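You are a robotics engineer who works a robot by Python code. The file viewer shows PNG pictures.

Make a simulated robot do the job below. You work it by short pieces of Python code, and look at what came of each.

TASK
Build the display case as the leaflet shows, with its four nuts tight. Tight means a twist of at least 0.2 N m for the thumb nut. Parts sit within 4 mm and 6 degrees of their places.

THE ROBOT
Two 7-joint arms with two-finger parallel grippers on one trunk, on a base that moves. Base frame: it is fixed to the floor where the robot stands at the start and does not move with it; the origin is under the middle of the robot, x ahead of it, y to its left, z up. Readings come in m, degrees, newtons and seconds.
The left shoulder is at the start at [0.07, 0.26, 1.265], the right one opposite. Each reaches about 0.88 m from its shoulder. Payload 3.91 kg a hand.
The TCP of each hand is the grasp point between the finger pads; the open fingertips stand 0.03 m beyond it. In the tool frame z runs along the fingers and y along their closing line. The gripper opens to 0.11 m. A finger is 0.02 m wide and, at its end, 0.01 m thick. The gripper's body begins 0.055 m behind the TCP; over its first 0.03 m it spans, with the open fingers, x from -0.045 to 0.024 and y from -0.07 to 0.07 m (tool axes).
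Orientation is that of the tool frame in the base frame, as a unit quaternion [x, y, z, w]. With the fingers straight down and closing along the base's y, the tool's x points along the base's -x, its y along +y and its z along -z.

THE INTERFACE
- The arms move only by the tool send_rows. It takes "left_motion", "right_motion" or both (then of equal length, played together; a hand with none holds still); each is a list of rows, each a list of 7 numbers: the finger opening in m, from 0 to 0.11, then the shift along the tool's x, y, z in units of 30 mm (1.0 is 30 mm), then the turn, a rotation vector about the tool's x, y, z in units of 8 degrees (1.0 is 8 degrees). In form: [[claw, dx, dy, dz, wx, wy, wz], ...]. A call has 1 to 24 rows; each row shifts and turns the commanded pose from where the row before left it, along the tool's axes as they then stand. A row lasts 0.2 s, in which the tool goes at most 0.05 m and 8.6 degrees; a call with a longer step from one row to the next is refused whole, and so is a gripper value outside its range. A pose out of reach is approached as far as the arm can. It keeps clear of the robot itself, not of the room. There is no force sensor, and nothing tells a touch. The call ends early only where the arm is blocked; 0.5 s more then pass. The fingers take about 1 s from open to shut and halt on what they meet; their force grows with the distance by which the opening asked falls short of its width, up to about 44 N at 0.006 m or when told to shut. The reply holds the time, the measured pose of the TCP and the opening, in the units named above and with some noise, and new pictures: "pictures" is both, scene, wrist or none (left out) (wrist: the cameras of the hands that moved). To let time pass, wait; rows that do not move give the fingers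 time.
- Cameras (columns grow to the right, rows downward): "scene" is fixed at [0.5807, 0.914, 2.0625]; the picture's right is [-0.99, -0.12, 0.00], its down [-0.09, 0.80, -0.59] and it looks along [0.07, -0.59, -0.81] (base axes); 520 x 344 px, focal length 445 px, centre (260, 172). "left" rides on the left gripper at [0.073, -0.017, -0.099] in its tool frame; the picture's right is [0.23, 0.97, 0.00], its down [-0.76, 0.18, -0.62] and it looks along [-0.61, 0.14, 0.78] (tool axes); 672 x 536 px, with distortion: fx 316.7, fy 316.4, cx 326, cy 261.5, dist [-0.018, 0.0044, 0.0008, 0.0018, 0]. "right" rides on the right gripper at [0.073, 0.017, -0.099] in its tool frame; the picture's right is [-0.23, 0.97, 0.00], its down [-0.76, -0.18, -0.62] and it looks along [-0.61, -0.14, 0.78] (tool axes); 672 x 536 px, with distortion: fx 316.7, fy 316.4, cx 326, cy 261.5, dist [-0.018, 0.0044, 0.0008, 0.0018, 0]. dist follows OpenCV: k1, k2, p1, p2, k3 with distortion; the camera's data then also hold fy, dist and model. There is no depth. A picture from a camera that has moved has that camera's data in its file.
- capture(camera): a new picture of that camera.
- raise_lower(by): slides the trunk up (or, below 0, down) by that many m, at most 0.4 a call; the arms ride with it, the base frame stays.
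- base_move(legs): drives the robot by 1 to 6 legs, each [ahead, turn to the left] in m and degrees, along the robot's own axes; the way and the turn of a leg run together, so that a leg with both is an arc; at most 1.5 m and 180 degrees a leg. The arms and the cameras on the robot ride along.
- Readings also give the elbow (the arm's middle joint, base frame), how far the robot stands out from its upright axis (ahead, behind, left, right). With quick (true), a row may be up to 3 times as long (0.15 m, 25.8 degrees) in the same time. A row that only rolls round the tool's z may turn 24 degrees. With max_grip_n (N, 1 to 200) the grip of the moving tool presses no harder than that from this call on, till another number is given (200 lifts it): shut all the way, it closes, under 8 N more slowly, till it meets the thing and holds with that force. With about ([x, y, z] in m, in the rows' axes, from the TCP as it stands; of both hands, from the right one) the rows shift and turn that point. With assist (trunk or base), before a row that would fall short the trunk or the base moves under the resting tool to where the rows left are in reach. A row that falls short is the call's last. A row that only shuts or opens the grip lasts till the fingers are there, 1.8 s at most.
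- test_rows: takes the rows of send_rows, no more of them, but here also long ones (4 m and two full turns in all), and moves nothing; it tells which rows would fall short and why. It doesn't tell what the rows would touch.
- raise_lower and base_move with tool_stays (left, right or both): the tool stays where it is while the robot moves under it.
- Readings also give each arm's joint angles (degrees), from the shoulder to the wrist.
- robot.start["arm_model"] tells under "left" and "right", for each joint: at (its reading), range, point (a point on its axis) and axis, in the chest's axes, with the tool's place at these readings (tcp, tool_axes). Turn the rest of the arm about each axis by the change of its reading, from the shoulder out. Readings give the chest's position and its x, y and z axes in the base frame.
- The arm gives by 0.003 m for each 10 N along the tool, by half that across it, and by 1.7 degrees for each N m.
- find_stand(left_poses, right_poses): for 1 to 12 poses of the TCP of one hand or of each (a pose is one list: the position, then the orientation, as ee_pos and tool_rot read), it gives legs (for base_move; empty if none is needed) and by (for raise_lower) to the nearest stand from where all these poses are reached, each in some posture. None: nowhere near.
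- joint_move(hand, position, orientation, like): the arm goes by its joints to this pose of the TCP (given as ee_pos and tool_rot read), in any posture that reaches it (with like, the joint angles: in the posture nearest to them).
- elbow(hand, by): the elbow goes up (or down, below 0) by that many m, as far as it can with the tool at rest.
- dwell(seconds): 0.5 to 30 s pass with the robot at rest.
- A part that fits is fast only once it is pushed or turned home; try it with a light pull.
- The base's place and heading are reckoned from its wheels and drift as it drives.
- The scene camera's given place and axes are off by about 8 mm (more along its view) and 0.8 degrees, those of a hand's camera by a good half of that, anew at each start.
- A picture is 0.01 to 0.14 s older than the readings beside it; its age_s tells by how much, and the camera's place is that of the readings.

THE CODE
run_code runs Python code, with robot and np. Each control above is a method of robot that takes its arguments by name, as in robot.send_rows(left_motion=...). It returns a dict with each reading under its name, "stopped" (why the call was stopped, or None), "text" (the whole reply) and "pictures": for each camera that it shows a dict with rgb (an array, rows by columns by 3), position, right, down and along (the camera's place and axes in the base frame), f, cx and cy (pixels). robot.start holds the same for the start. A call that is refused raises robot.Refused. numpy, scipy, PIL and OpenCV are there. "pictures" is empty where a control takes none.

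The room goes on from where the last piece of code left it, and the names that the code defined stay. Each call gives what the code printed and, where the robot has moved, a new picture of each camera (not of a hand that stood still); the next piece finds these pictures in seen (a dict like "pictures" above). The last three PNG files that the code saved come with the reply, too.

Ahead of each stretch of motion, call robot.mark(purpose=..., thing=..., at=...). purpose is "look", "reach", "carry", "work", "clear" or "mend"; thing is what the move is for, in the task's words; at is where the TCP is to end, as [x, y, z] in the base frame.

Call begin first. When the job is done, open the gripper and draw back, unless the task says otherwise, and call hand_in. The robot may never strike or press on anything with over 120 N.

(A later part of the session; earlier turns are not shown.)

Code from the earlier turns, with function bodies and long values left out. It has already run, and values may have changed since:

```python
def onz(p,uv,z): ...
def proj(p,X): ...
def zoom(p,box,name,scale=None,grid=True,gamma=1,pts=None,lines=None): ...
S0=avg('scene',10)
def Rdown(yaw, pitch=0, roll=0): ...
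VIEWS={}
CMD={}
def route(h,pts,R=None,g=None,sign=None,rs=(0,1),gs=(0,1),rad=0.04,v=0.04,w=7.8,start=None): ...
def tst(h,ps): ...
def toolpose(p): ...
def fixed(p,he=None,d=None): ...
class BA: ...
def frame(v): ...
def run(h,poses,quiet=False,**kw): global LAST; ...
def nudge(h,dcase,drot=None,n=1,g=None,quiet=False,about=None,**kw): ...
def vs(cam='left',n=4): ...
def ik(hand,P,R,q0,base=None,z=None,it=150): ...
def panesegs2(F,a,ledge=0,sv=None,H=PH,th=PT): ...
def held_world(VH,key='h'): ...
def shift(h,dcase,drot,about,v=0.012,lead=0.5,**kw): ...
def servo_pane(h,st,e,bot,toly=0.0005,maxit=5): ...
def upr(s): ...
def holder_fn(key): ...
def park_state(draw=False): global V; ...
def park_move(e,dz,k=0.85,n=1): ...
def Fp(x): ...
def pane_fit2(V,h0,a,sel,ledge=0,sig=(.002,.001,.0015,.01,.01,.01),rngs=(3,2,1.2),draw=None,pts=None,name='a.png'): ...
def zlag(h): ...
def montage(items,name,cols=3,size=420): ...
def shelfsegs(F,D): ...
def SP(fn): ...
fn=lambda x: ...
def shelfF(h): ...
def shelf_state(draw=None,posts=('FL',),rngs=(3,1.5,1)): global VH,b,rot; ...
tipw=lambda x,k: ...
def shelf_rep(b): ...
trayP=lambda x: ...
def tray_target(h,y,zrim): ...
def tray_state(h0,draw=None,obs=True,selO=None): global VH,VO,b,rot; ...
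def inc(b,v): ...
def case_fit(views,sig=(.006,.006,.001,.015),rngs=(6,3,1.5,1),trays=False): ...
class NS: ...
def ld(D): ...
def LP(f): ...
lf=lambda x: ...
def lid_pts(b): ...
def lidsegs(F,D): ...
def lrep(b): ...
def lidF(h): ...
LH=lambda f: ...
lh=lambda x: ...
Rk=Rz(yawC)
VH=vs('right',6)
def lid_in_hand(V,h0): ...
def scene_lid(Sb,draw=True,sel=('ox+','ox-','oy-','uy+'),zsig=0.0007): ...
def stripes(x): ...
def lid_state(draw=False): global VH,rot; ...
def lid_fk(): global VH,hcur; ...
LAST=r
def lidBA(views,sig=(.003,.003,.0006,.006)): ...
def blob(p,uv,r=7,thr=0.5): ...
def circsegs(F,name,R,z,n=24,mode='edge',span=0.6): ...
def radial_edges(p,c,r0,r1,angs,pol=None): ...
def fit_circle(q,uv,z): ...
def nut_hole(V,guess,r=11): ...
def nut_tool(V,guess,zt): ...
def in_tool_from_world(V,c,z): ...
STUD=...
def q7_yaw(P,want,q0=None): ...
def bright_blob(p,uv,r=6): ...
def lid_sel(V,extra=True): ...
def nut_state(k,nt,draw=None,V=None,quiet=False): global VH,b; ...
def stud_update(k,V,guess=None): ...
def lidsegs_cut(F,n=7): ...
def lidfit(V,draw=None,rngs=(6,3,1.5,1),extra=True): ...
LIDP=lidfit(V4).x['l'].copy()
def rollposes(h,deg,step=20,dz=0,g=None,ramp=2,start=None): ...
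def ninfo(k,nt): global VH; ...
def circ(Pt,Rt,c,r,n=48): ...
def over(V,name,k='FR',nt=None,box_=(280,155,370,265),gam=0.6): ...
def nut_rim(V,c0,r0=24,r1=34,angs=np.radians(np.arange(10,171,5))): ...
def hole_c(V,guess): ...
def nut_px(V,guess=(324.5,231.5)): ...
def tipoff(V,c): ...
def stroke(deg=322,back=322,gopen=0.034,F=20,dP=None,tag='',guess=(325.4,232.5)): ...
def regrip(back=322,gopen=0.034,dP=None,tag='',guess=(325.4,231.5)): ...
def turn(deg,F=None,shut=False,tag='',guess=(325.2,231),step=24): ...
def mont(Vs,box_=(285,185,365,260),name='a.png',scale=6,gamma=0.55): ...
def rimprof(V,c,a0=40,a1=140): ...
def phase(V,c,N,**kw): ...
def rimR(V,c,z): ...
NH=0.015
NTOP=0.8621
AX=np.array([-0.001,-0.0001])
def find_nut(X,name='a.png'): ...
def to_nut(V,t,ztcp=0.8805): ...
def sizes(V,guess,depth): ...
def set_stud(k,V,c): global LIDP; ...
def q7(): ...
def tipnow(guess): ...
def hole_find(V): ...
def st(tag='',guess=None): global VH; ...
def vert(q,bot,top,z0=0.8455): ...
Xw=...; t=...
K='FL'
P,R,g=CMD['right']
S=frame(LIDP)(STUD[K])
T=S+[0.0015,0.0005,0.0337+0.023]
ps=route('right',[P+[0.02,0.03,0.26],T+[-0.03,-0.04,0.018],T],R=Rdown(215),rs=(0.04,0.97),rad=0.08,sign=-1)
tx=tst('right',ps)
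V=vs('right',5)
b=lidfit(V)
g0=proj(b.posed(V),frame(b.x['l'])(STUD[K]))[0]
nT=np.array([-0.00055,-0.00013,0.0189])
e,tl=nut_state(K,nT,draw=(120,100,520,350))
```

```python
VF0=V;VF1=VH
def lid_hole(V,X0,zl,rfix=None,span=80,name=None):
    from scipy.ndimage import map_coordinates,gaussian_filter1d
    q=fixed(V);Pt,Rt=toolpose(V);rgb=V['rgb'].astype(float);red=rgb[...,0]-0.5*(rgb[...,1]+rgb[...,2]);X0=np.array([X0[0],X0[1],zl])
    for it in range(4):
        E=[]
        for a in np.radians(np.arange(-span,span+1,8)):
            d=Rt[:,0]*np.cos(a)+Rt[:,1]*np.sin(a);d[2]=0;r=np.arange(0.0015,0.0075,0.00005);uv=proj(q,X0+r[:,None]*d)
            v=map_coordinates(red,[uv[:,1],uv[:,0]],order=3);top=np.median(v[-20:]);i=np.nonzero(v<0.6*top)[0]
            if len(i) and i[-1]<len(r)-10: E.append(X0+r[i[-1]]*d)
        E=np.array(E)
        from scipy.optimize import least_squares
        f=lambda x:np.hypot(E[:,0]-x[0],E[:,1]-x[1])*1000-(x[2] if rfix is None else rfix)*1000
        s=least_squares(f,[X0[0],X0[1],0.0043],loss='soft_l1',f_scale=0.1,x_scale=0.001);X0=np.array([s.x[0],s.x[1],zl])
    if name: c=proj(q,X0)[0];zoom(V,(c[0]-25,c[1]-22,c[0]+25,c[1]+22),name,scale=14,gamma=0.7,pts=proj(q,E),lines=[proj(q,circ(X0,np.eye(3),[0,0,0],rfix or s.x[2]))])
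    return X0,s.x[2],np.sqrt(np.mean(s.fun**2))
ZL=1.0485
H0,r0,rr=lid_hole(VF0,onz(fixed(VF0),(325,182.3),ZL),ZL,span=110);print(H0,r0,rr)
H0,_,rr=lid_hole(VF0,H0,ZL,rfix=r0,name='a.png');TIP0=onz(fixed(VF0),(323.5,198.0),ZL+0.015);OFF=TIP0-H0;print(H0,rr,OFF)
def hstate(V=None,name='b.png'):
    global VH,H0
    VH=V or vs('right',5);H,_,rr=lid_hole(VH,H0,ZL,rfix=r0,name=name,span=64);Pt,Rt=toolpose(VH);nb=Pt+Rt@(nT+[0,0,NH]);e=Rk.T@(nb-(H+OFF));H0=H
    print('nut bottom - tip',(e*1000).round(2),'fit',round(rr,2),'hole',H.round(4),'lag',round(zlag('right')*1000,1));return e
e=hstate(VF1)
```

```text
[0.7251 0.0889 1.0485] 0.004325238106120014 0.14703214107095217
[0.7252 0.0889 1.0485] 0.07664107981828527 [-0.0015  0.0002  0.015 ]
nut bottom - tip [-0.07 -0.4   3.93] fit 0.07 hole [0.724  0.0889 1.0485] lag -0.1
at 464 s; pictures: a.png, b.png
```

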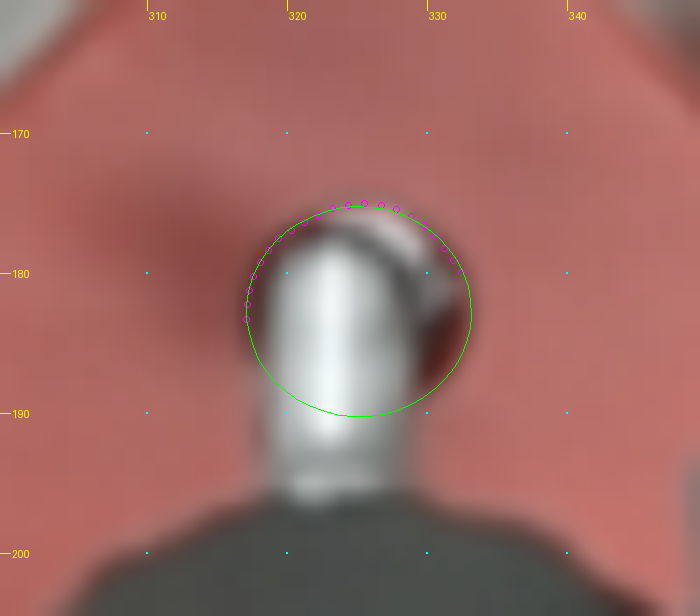

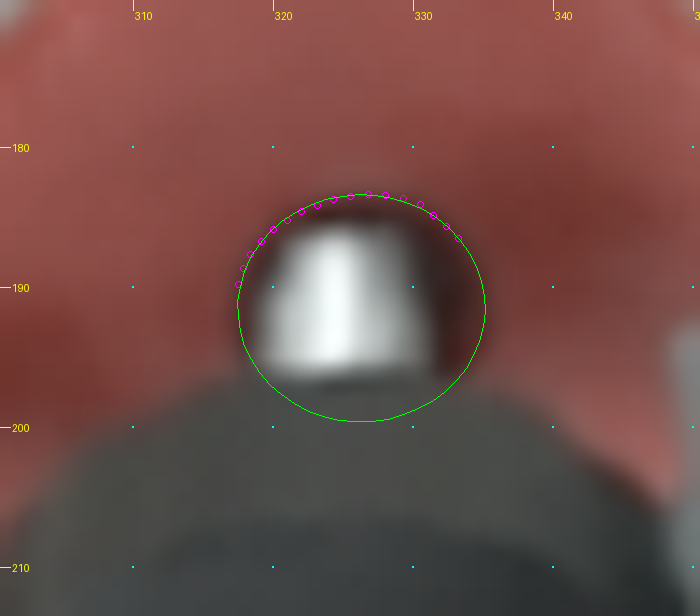

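```python
nudge('right',[-e[0],-0.8*e[1],-0.003],quiet=True);e=hstate()
if np.hypot(*e[:2])<0.0007:
    nudge('right',[-0.5*e[0],-0.5*e[1],-0.004],n=2,quiet=True);e=hstate()
```

```text
nut bottom - tip [ 0.03 -0.35  1.44] fit 0.09 hole [0.7236 0.0891 1.0485] lag -0.6
nut bottom - tip [ 0.29 -0.72 -4.38] fit 0.35 hole [0.724  0.0894 1.0485] lag 1.2
at 465 s; pictures: scene, right, b.png
```

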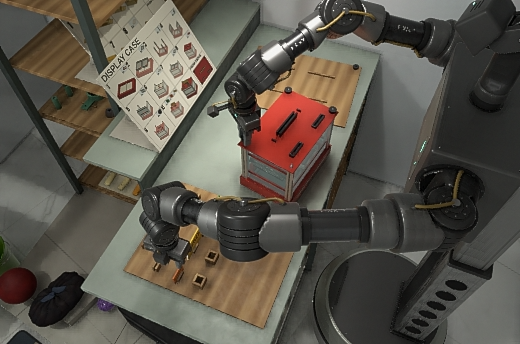

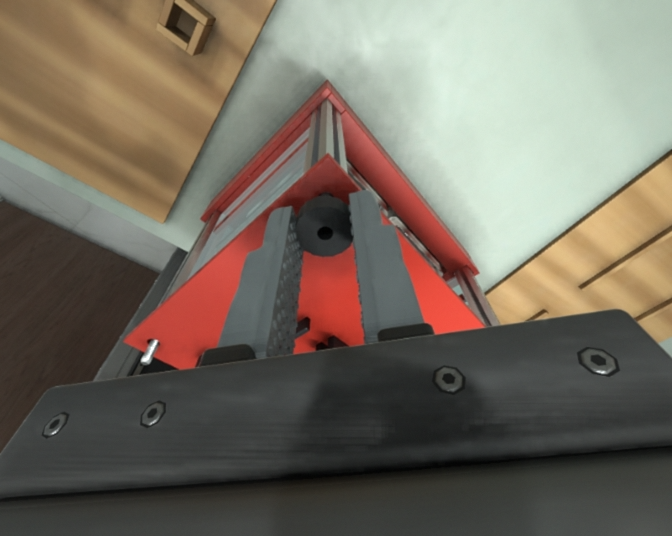

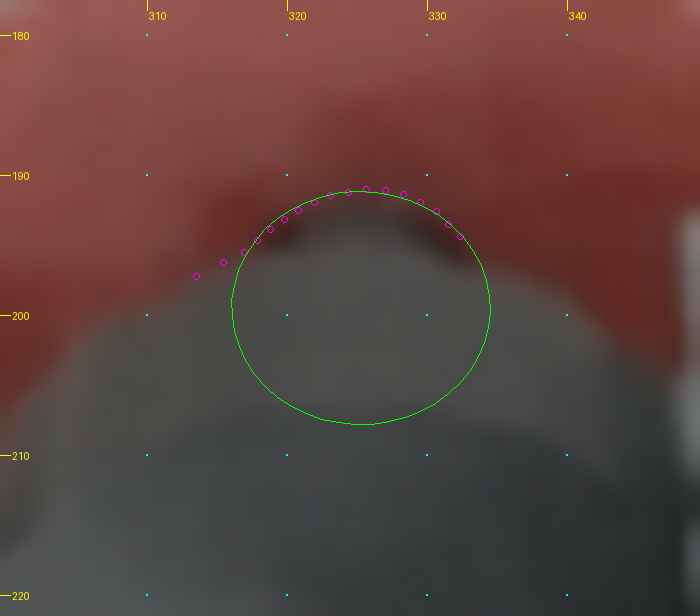

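```python
nudge('right',[0,0.0003,-0.011-e[2]-0.002],n=3,quiet=True);c=st('down');tp=tipoff(VH,c)
if -2.2<tp<-0.5 and zlag('right')<0.0003:
    robot.mark(purpose='work',thing='screw the third thumb nut down',at=list(map(float,CMD['right'][0])))
    dg=165-q7();turn(dg,F=24,tag='s1');TOT=dg
    P=CMD['right'][0];dz=1.0883-P[2]
    c=regrip(back=q7()+163,gopen=0.034,dP=[0,0,dz],tag='s2');print(dz)
zoom(VH,(270,170,380,270),'a.png',scale=8,gamma=0.6)
```

```text
down TCP [0.7234 0.0882 1.0875] zlag -1.9 roll lag -0.3 -0.2 hole [324.6 233.1] 3.2 tip -1.2 q7 -62.6 grip 0.0229
s1 TCP [0.7241 0.0887 1.0865] zlag -1.0 roll lag 0.15 0.2 hole [324.6 233.1] 3.17 tip -0.5 q7 154.0 grip 0.0231
s2 open TCP [0.7235 0.0892 1.088 ] zlag 0.3 roll lag -0.1 -0.09 hole [325.2 233.5] 3.18 tip -0.0 q7 -147.4 grip 0.0344
0.0027259496670957173
at 473 s; pictures: scene, right, a.png
```

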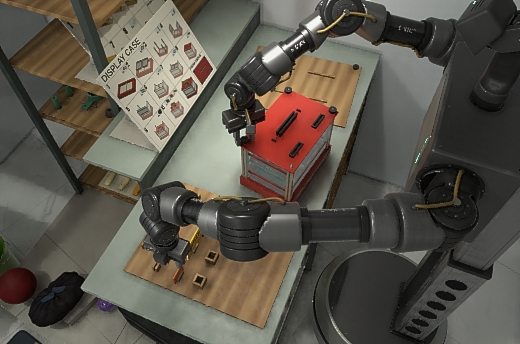

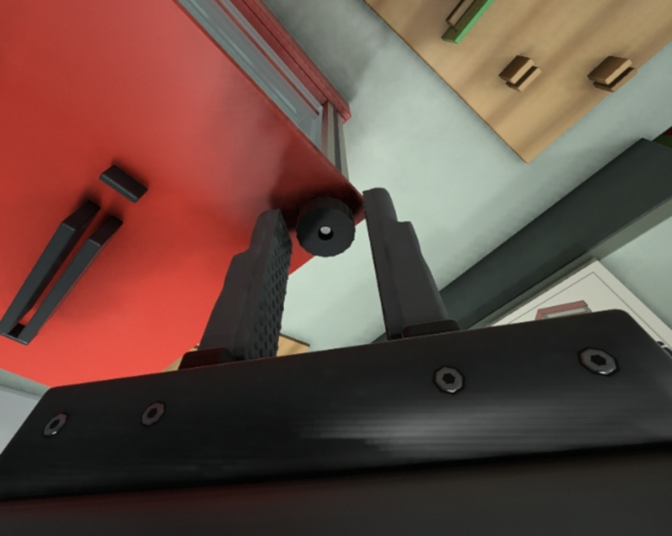

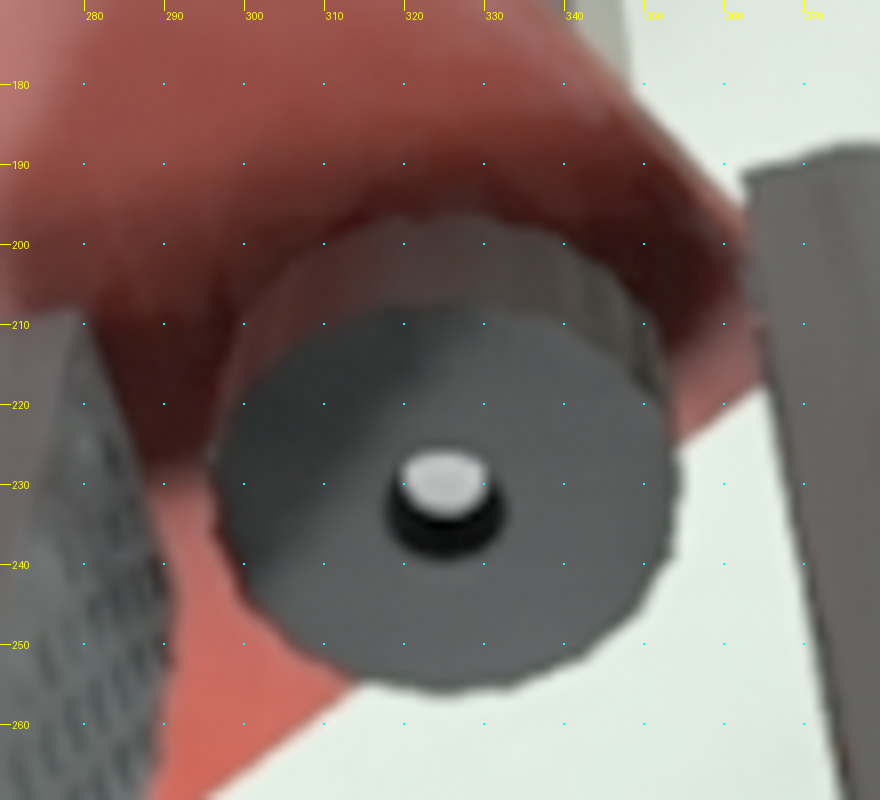

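```python
for i in (2,3,4):
    lag=turn(326,F=24,shut=True,tag='s%d'%i);TOT+=326;c,_=hole_find(VH);tp=tipoff(VH,c)
    if lag>0.45: break
    c=regrip(back=326,gopen=0.034,tag='s%d'%(i+1))
    if tp>3.0: break
print(TOT);zoom(VH,(270,170,380,270),'a.png',scale=8,gamma=0.6)
```

```text
s2 TCP [0.7235 0.0882 1.0877] zlag 0.6 roll lag -0.21 -0.08 hole [324.8 231.1] 3.13 tip 0.7 q7 162.5 grip 0.0226
s3 open TCP [0.7242 0.0886 1.0868] zlag 1.5 roll lag 0.05 0.06 hole [322.5 230.2] 3.18 tip 1.2 q7 -146.3 grip 0.0335
s3 TCP [0.723  0.0873 1.0862] zlag 2.1 roll lag -0.56 -0.41 hole [324.3 230.2] 3.12 tip 2.0 q7 164.0 grip 0.0224
s4 open TCP [0.7231 0.0893 1.0879] zlag 0.4 roll lag -0.33 -0.19 hole [326.  228.6] 3.09 tip 2.3 q7 -147.5 grip 0.0345
s4 TCP [0.724  0.0883 1.0868] zlag 1.5 roll lag -0.51 -0.41 hole [325.  230.1] 3.02 tip 3.1 q7 162.1 grip 0.0226
s5 open TCP [0.7228 0.0896 1.0877] zlag 0.6 roll lag -0.22 -0.19 hole [326.2 229.1] 3.18 tip 3.8 q7 -146.9 grip 0.0346
1205.6
at 497 s; pictures: scene, a.png
```

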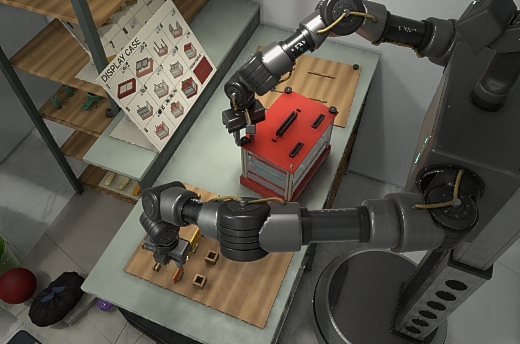

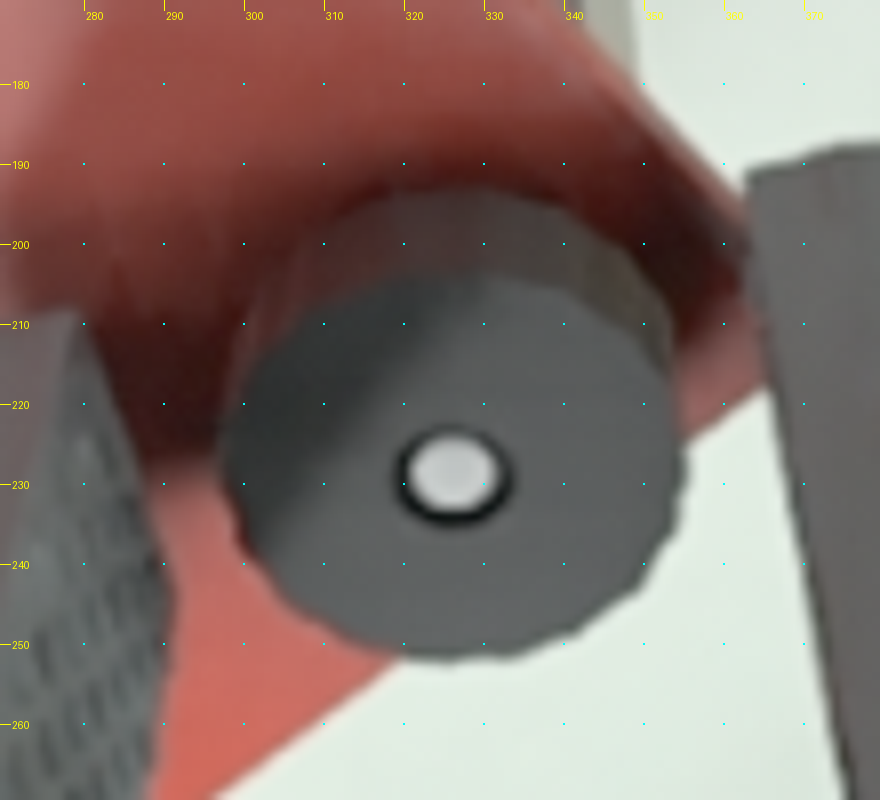

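```python
robot.mark(purpose='work',thing='tighten the third thumb nut',at=list(map(float,CMD['right'][0])))
lag=turn(252,F=30,shut=True,tag='s5');TOT+=252
while lag<0.6 and q7()<150:
    lag=turn(16,tag='t');TOT+=16
print(TOT,lag);zoom(VH,(270,170,380,270),'a.png',scale=8,gamma=0.6)
```

```text
s5 TCP [0.7228 0.0875 1.0867] zlag 1.6 roll lag 0.06 0.06 hole [325.7 231.8] 3.12 tip 3.9 q7 91.5 grip 0.0226
t TCP [0.7229 0.0877 1.0869] zlag 1.4 roll lag 0.39 0.43 hole [325.7 231.4] 3.15 tip 3.8 q7 107.9 grip 0.0226
t TCP [0.7223 0.0886 1.0876] zlag 0.7 roll lag 0.46 0.47 hole [325.6 231.3] 3.06 tip 3.8 q7 123.4 grip 0.0223
t TCP [0.7229 0.0881 1.0866] zlag 1.7 roll lag 0.31 0.41 hole [325.4 230.4] 3.14 tip 4.1 q7 139.3 grip 0.0234
t TCP [0.7222 0.0888 1.0855] zlag 2.8 roll lag -0.1 0.01 hole [325.7 231.1] 3.13 tip 4.0 q7 153.0 grip 0.0241
1521.6 -0.048361904449415155
at 504 s; pictures: scene, right, a.png
```

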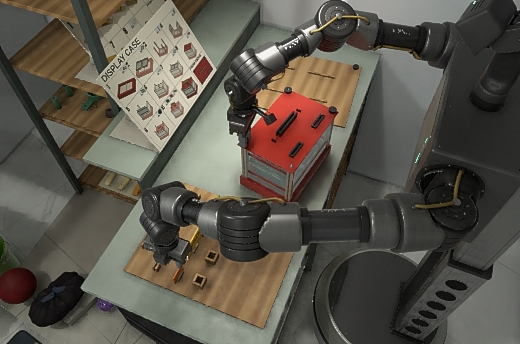

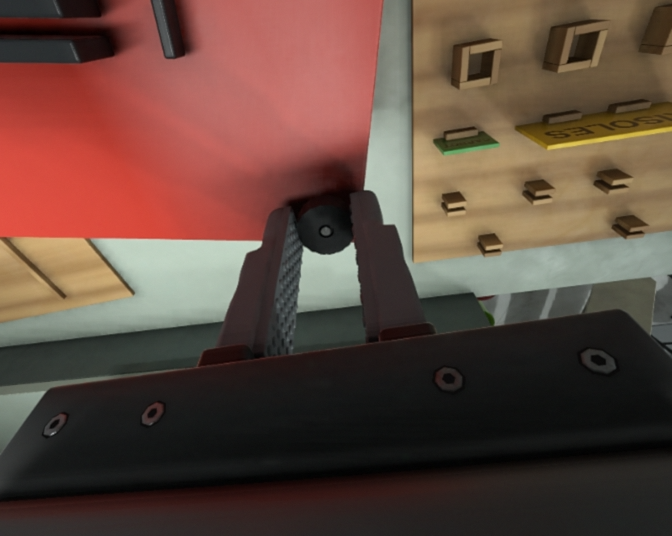

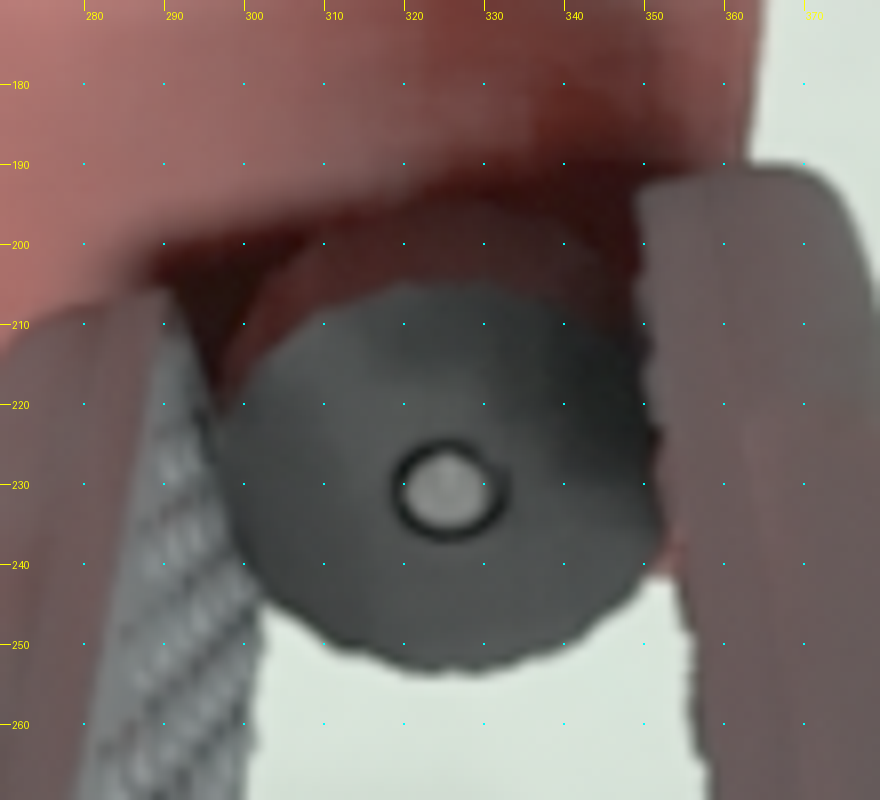

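```python
ks=[k for k in VIEWS if k.startswith('v') and k[1:].isdigit()][-8:];Vs=[]
for k in ks:
    V_=VIEWS[k];c,_=hole_find(V_);print(k,V_['q'][6],V_['grip'],[np.round(phase(V_,c,N),2) for N in (16,18)]);Vs.append(V_)
mont(Vs[-6:])
```

```text
v224 -147.5 0.0345 [array([3.95, 0.08, 0.1 ]), array([-7.81,  0.12,  0.07])]
v225 162.1 0.0226 [array([10.1 ,  0.08,  0.08]), array([0.8 , 0.14, 0.03])]
v226 -146.9 0.0346 [array([1.32, 0.05, 0.07]), array([8.34, 0.13, 0.04])]
v227 91.5 0.0226 [array([7.96, 0.13, 0.04]), array([-1.94,  0.12,  0.07])]
v228 107.9 0.0226 [array([4.96, 0.14, 0.09]), array([-4.26,  0.13,  0.06])]
v229 123.4 0.0223 [array([5.73, 0.11, 0.06]), array([-4.4 ,  0.13,  0.06])]
v230 139.3 0.0234 [array([-5.8 ,  0.07,  0.06]), array([8.29, 0.07, 0.07])]
v231 153.0 0.0241 [array([1.43, 0.16, 0.04]), array([-8.75,  0.09,  0.06])]
at 504 s; pictures: a.png
```

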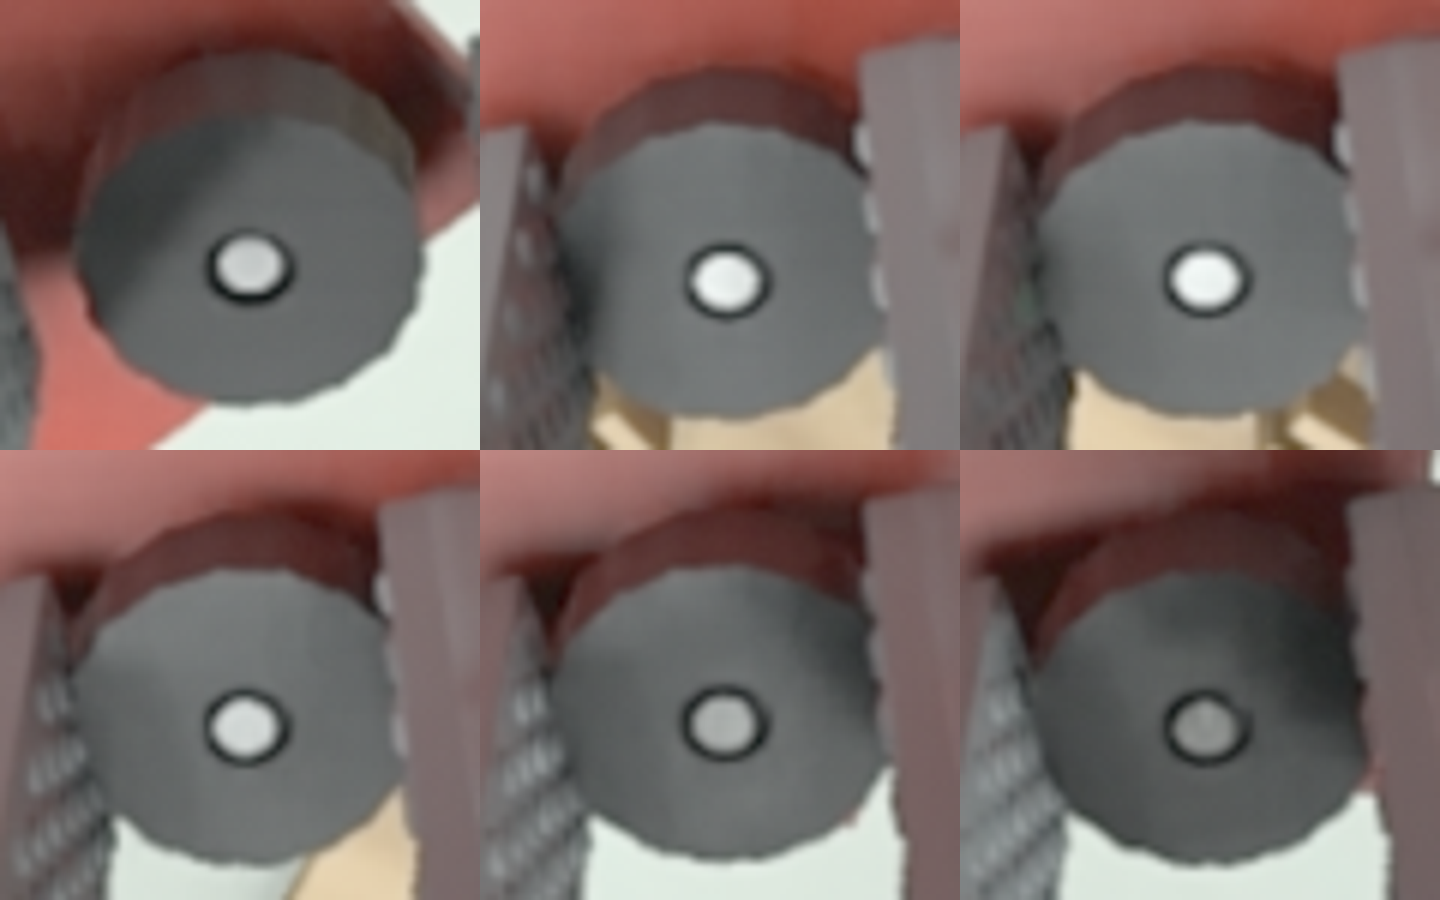

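```python
P,R,g=CMD['right'];robot.mark(purpose='clear',thing='let go of the tight thumb nut',at=list(map(float,P+[0,0,0.04])))
run('right',[(P,R,0.036)],quiet=True,max_grip_n=200);st('open')
N4=np.array([0.368,-0.509,0.935])
pr=route('right',[P+[0,0,0.05],np.array([0.52,-0.24,1.135]),N4+[0,0,0.07],N4],R=Rdown(75),g=0.036,rs=(0.06,0.85),rad=0.06)
tx=tst('right',pr);print(len(pr))
q=LAST['right_joint angles']
for p_ in pr[::3]+[pr[-1],(N4-[0,0,0.055],pr[-1][1],0)]:
    q,er,mg,j,el=ik('right',p_[0],p_[1],list(q),None,None,it=100);print(p_[0].round(3),np.round(q),round(mg),j,np.round(el,2))
```

```text
open TCP [0.7225 0.0886 1.0876] zlag 0.7 roll lag -0.2 0.01 hole [326.3 229.8] 3.13 tip 4.1 q7 153.0 grip 0.0358
23 every row is in reach
23
[0.723 0.089 1.101] [ 106.  -15. -119.   55.  -71.   32.  158.] 8 2 [ 0.51 -0.03  1.4 ]
[0.679 0.018 1.138] [ 114.   -0. -118.   79.  -67.   29.  157.] 15 7 [ 0.49 -0.13  1.46]
[ 0.619 -0.081  1.137] [ 119.   16. -122.  100.  -62.   24.  143.] 22 5 [ 0.44 -0.23  1.48]
[ 0.558 -0.179  1.136] [ 122.   32. -125.  111.  -65.   19.  120.] 19 5 [ 0.37 -0.31  1.48]
[ 0.5   -0.276  1.117] [ 124.   49. -129.  114.  -70.   15.   91.] 14 5 [ 0.3  -0.38  1.45]
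[ 0.447 -0.369  1.073] [ 120.   63. -130.  109.  -74.    8.   57.] 10 5 [ 0.22 -0.42  1.4 ]
[ 0.395 -0.462  1.028] [ 113.   74. -126.   96.  -76.    5.   20.] 8 5 [ 0.17 -0.44  1.35]
[ 0.368 -0.509  0.948] [  92.   76. -116.   83.  -66.    3.    7.] 18 5 [ 0.16 -0.44  1.31]
[ 0.368 -0.509  0.935] [  88.   75. -114.   82.  -64.    3.    7.] 20 5 [ 0.17 -0.44  1.3 ]
[ 0.368 -0.509  0.88 ] [  76.   72. -110.   76.  -57.    3.    6.] 27 5 [ 0.18 -0.44  1.27]
at 505 s; pictures: scene, right
```

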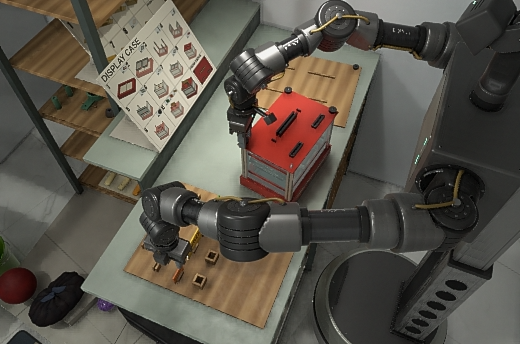

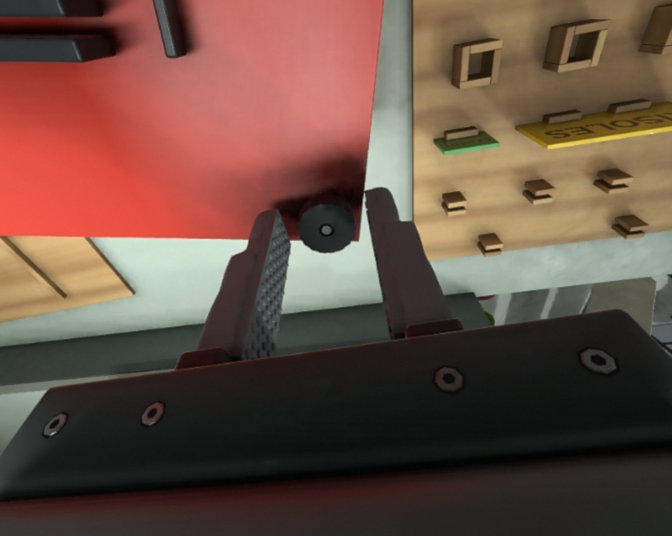

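```python
qS=fixed(VIEWS['signsS0'],d=S0['d'])
W_=np.array([onz(qS,uv,0) for uv in ((350,172),(400,183))]);print(W_)
u_=W_[1]-W_[0];u_/=np.linalg.norm(u_);n_=np.array([-u_[1],u_[0],0])
for X in (N4,np.array([0.16,-0.44,1.3])): print('wall distance',abs((X-W_[0])@n_))
if abs((N4-W_[0])@n_)>0.2:
    robot.mark(purpose='reach',thing='fourth thumb nut',at=[0.368,-0.509,0.881])
    run('right',pr);V,c,t,Xw=find_nut(N4)
```

```text
[[ 0.2422 -0.6197  0.    ]
 [-0.0362 -0.5784  0.    ]]
wall distance 0.12802017053351314
wall distance 0.16569869387979272
at 505 s; pictures: none, as the robot has not moved
```

```python
S=vs('scene',6);zoom(S,(300,0,520,230),'a.png',scale=5,gamma=0.7)
V_=VIEWS['keepv148'];zoom(V_,(380,120,672,340),'b.png',scale=4,gamma=0.7)
V_=VIEWS['keepv147'];zoom(V_,(0,0,260,400),'c.png',scale=3,gamma=0.7)
q=fixed(VIEWS['keepv148']);print([onz(q,uv,0).round(3) for uv in ((430,294),(585,230),(660,298))])
```

```text
[array([-0.504,  0.324,  0.   ]), array([-0.697, -0.377,  0.   ]), array([-1.44 , -0.467,  0.   ])]
at 505 s; pictures: a.png, b.png, c.png
```

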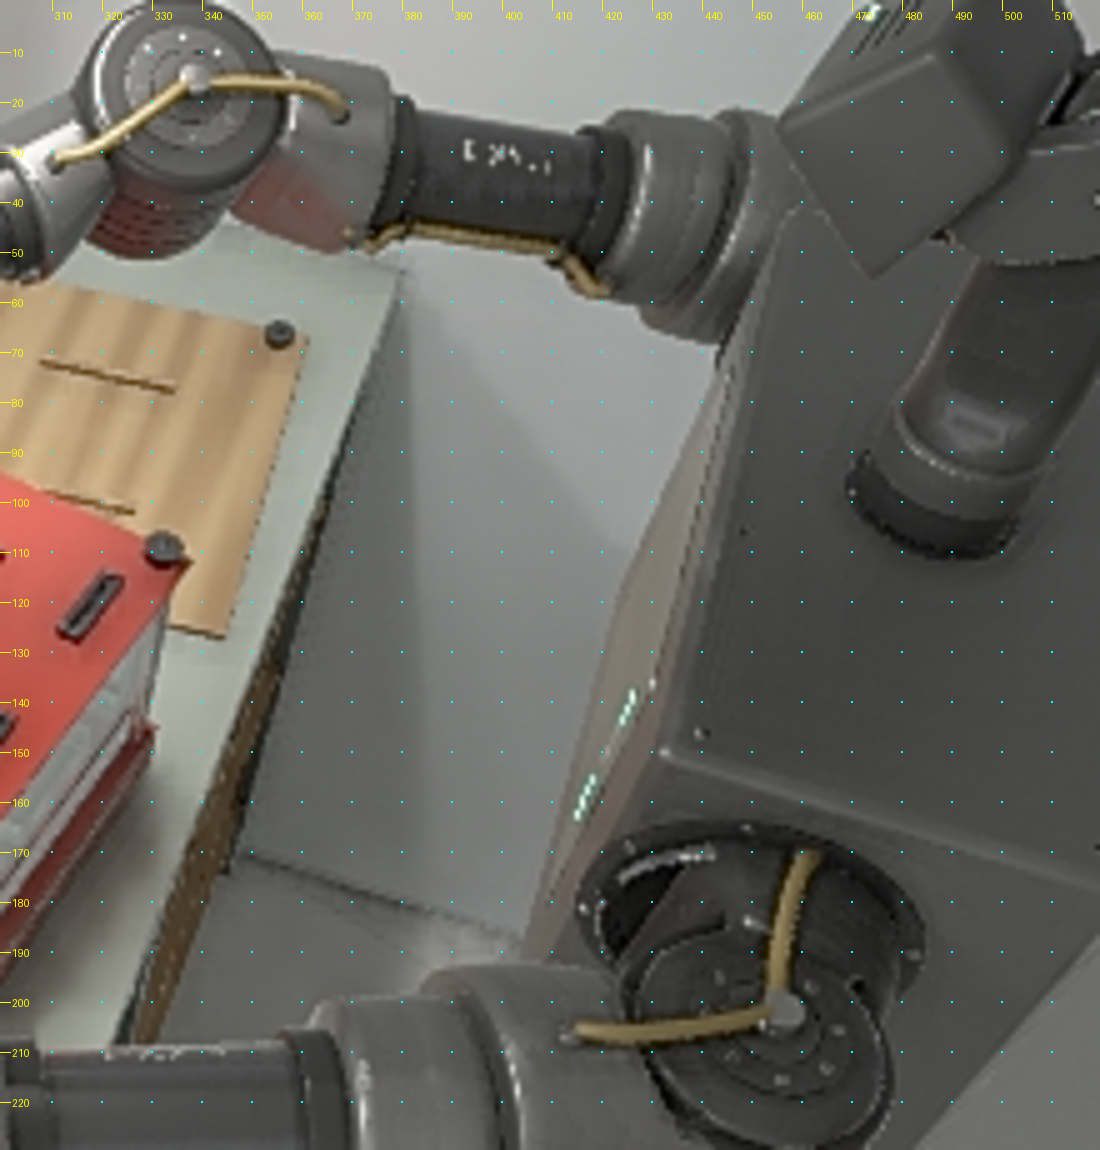

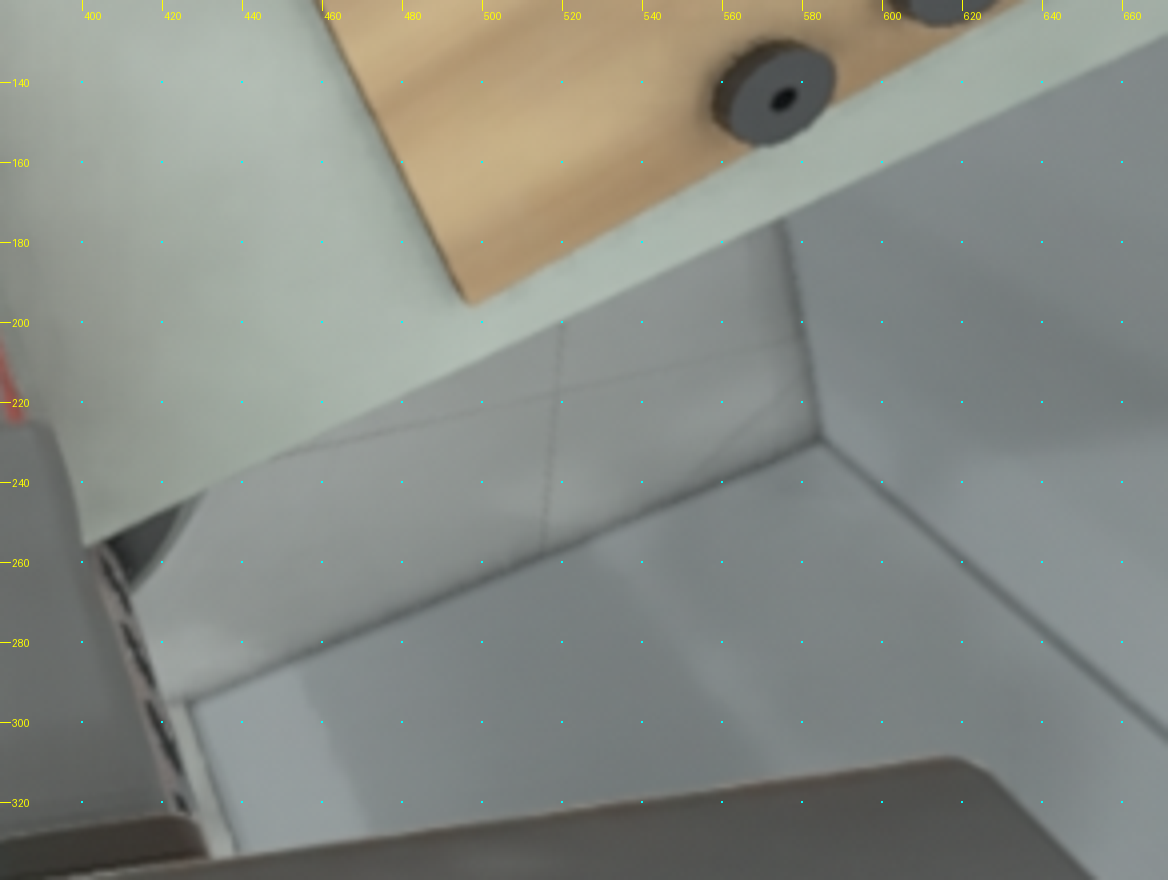

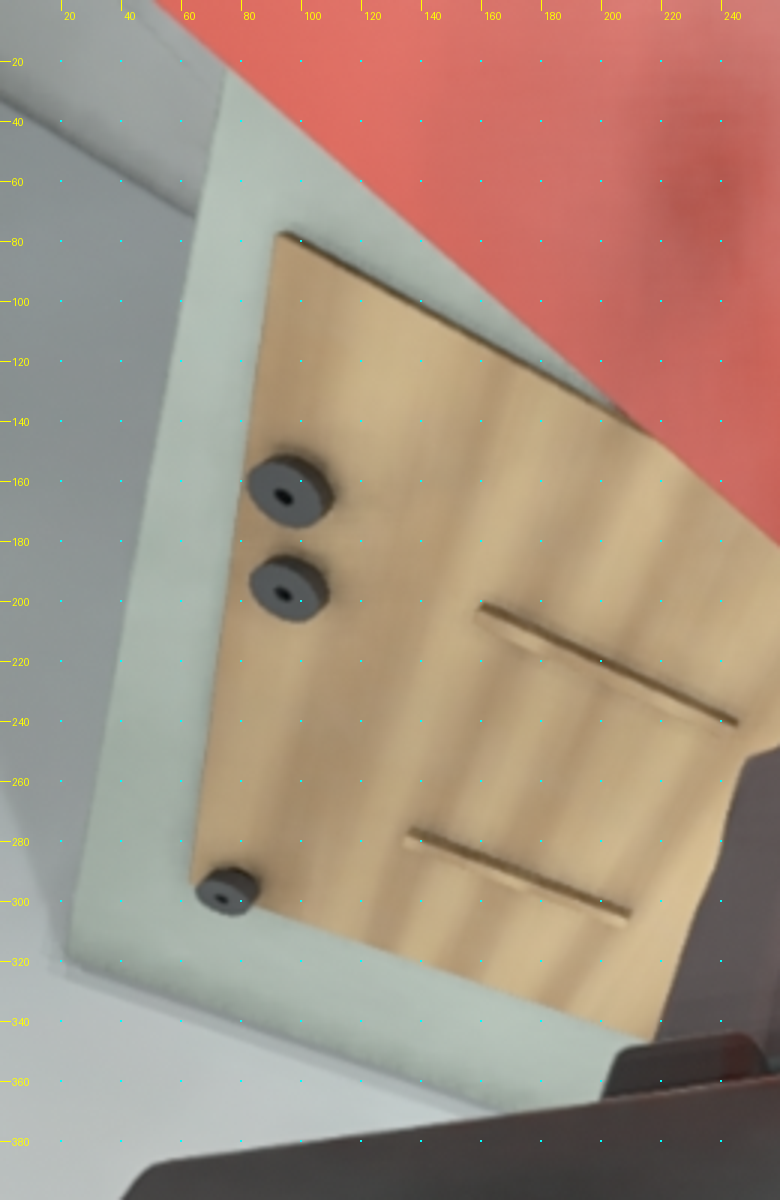

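```python
q=fixed(VIEWS['keepv147']);E_=[onz(q,uv,0.84) for uv in ((22,320),(160,371))];print(E_,onz(q,(73.5,299),NTOP))
N4=np.r_[onz(q,(73.5,299),NTOP)[:2]+(np.array([0.4067,-0.3197])-onz(q,(94,197.3),NTOP)[:2]),0.935];print(N4)
u_=E_[1]-E_[0];u_/=np.linalg.norm(u_);n_=np.array([-u_[1],u_[0],0]);print('to table end',(N4-E_[0])@n_)
P,R,g=CMD['right']
pr=route('right',[P+[0,0,0.05],np.array([0.52,-0.24,1.135]),N4+[0,0.015,0.07],N4],R=Rdown(250),g=0.036,rs=(0.03,0.86),rad=0.06,sign=-1,w=8.4)
tx=tst('right',pr);print(len(pr))
q=LAST['right_joint angles']
for p_ in pr[::4]+[pr[-1],(N4-[0,0,0.055],pr[-1][1],0)]:
    q,er,mg,j,el=ik('right',p_[0],p_[1],list(q),None,None,it=100);cam=p_[0]+p_[1]@[0.1,0.017,-0.1];print(p_[0].round(3),np.round(q),round(mg),j,'elbow',round((el-E_[0])@n_,2),'cam',round((cam-E_[0])@n_,2))
```

```text
[array([ 0.2652, -0.6279,  0.84  ]), array([ 0.4904, -0.7012,  0.84  ])] [ 0.3678 -0.5104  0.8621]
[ 0.367  -0.5108  0.935 ]
to table end 0.14288403531295196
24 every row is in reach
37
[0.723 0.089 1.101] [ 107.  -15. -119.   55.  -71.   32.  158.] 8 2 elbow 0.64 cam 0.83
[0.69  0.035 1.138] [ 116.   -4. -122.   76.  -63.   33.  139.] 19 2 elbow 0.57 cam 0.72
[ 0.645 -0.037  1.137] [ 119.    8. -123.   93.  -61.   27.  108.] 23 5 elbow 0.49 cam 0.59
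[ 0.601 -0.11   1.136] [ 120.   21. -124.  104.  -62.   22.   72.] 22 5 elbow 0.41 cam 0.5
[ 0.556 -0.182  1.136] [ 123.   33. -126.  111.  -65.   19.   33.] 19 5 elbow 0.33 cam 0.43
[ 0.512 -0.253  1.125] [ 124.   45. -128.  114.  -69.   16.  -10.] 15 5 elbow 0.26 cam 0.39
[ 0.472 -0.32   1.094] [ 122.   56. -129.  113.  -72.   11.  -55.] 12 5 elbow 0.21 cam 0.38
[ 0.432 -0.387  1.06 ] [ 119.   67. -129.  108.  -75.    7. -103.] 9 5 elbow 0.17 cam 0.35
[ 0.392 -0.454  1.026] [ 113.   74. -127.   98.  -75.    4. -152.] 9 5 elbow 0.15 cam 0.3
[ 0.367 -0.511  0.935] [  96.   74. -126.   82.  -60.    5. -166.] 6 7 elbow 0.15 cam 0.24
[ 0.367 -0.511  0.935] [  96.   74. -126.   82.  -61.    5. -166.] 6 7 elbow 0.15 cam 0.24
[ 0.367 -0.511  0.88 ] [  86.   70. -127.   77.  -51.    7. -165.] 7 7 elbow 0.16 cam 0.24
at 505 s; pictures: scene
```

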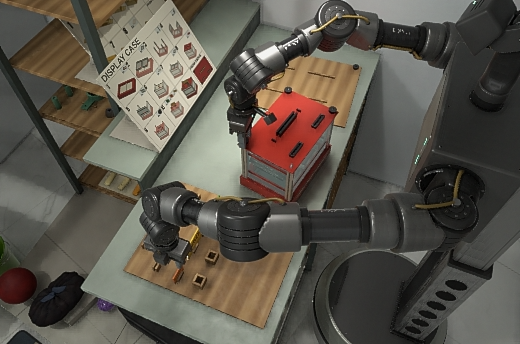

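```python
pr=route('right',[P+[0,0,0.05],np.array([0.52,-0.24,1.135]),N4+[0,0.015,0.07],N4],R=Rdown(218),g=0.036,rs=(0.03,0.9),rad=0.06,sign=-1,w=8.4)
tx=tst('right',pr);print(len(pr));assert 'every row' in tx
robot.mark(purpose='reach',thing='fourth thumb nut',at=[0.367,-0.511,0.881])
run('right',pr);V,c,t,Xw=find_nut(N4)
```

```text
24 every row is in reach
32
right t 512.5 pos [0.3624, -0.5134, 0.9322] err mm [-4.6 -2.6 -2.8] deg [0.07 0.15 0.07] grip 0.0358 q [95.0, 74.4, -124.3, 81.0, -61.3, 5.8, -135.8] chest z 1.3158 
    cam-cmd [-3.3 -3.2 -3. ] [ 0.23  0.17 -0.04]
hole [324.6 176.4] [11.2 11.8] tool [ 1.55 -0.04 69.99] world [ 0.364  -0.5124  0.8621] R 12.1 TCP [ 0.363  -0.5137  0.9321]
at 513 s; pictures: scene, right, a.png
```

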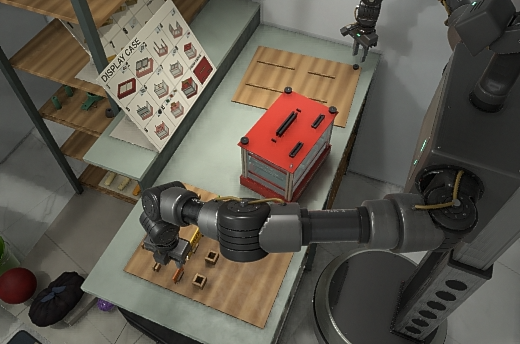

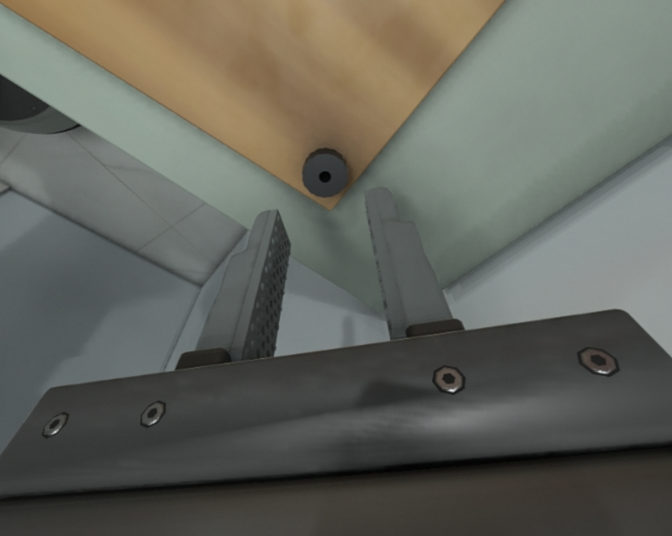

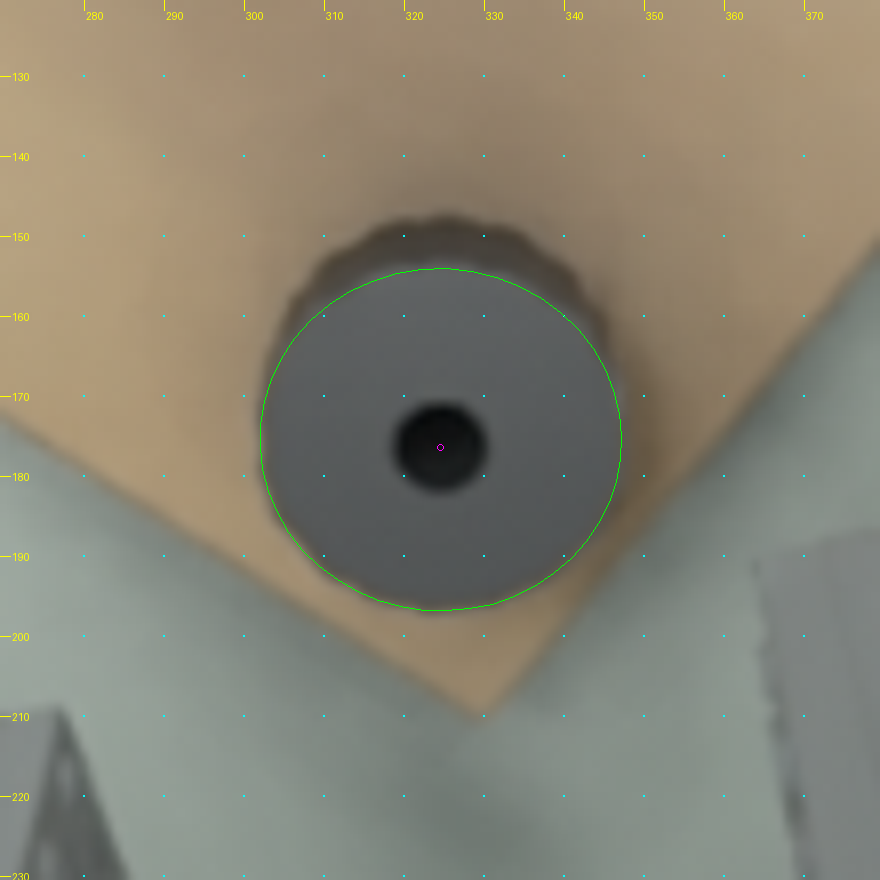

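```python
t2=t.copy();t2[:2]=AX+0.4*(t[:2]-AX);to_nut(V,t2,0.8795);V,c,t,Xw=find_nut(Xw)
ok=lambda t:abs(t[0]-AX[0])<0.0011 and abs(t[1]-AX[1])<0.002 and 0.0165<t[2]<0.0205
if not ok(t): to_nut(V,t,0.881);V,c,t,Xw=find_nut(Xw)
if ok(t):
    P,R,g=CMD['right'];run('right',[(P,R,0.0)],max_grip_n=200,quiet=True)
    V,c,t,Xw=find_nut(Xw);print(sizes(V,c,t[2]),LAST['right_grip_width'])
```

```text
hole [326.3 236.5] [13.  15.6] tool [-1.98  0.17 18.13] world [ 0.3631 -0.512   0.8621] R 12.22 TCP [ 0.3647 -0.5107  0.8802]
hole [325.4 236.6] [13.1 15.6] tool [-1.87 -0.17 17.97] world [ 0.3632 -0.5119  0.8621] R 12.16 TCP [ 0.3648 -0.5109  0.8801]
(array([325.38, 236.64]), array([13.13, 15.62]), np.float64(12.16), array([-1.87, -0.18, 17.97])) 0.0232
at 515 s; pictures: scene, right, a.png
```

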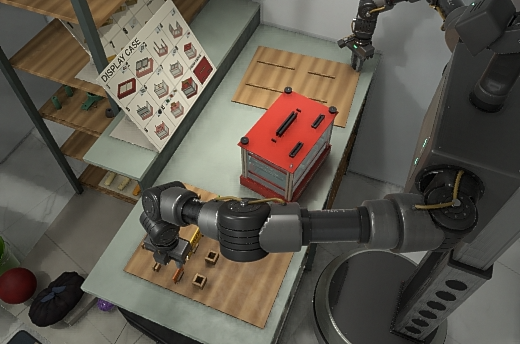

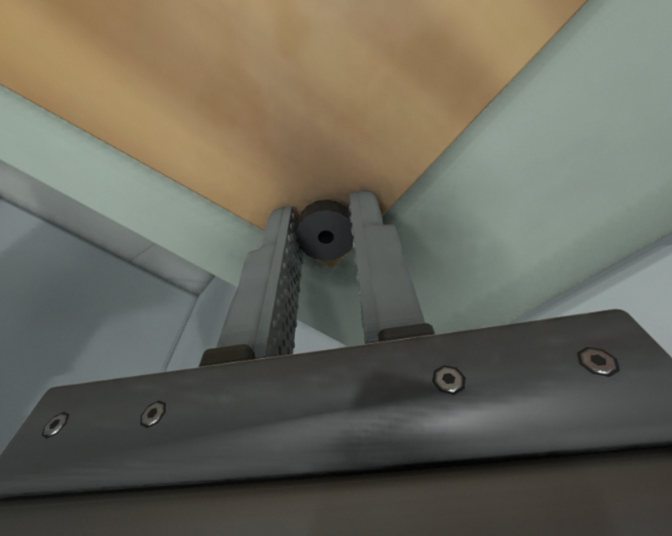

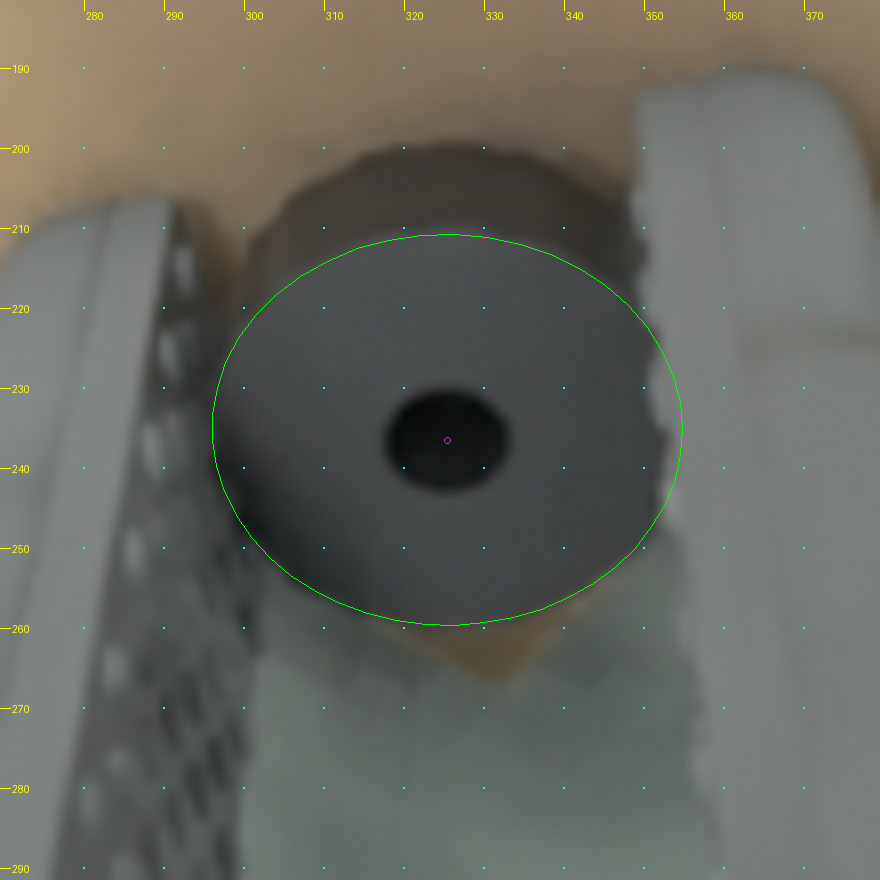

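```python
nT=np.array([-0.00187,-0.00018,0.018]);K='NL';P,R,g=CMD['right'];S=frame(LIDP)(STUD[K]);T=S+[0.0015,0.0015,0.033+0.028]
ps=route('right',[P+[0.003,0.01,0.10],np.array([0.44,-0.27,1.14]),T+[-0.02,-0.04,0.015],T],R=Rdown(248),rs=(0.2,0.9),rad=0.08)
tx=tst('right',ps);print(len(ps),T)
assert 'every row' in tx
robot.mark(purpose='carry',thing='fourth thumb nut to the near left stud',at=list(map(float,T-[0,0,0.039])))
run('right',ps)
V=vs('right',5);print(sizes(V,(325.4,236.6),nT[2]));b=lidfit(V);print(((b.x['l']-LIDP)*1000).round(1));b.draw(V,(100,50,560,350),'a.png')
g0=proj(b.posed(V),frame(b.x['l'])(STUD[K]))[0];zoom(V,(290,145,360,215),'b.png',scale=12,gamma=0.7,pts=[g0])
```

```text
23 every row is in reach
23 [0.5821 0.1611 1.1251]
right t 519.6 pos [0.5825, 0.1614, 1.1225] err mm [ 0.4  0.3 -2.6] deg [ 0.22 -0.13 -0.33] grip 0.0232 q [114.4, -10.6, -107.2, 95.3, -65.7, 21.8, -66.2] chest z 1.3168 
    cam-cmd [ 0.8  2.4 -3.7] [ 0.28 -0.2  -0.36]
(array([325.29, 236.49]), array([12.97, 15.59]), np.float64(12.0), array([-1.81, -0.2 , 17.99]))
[-0.3 -1.3 -0.4  0.2]
at 520 s; pictures: scene, right, a.png, b.png
```

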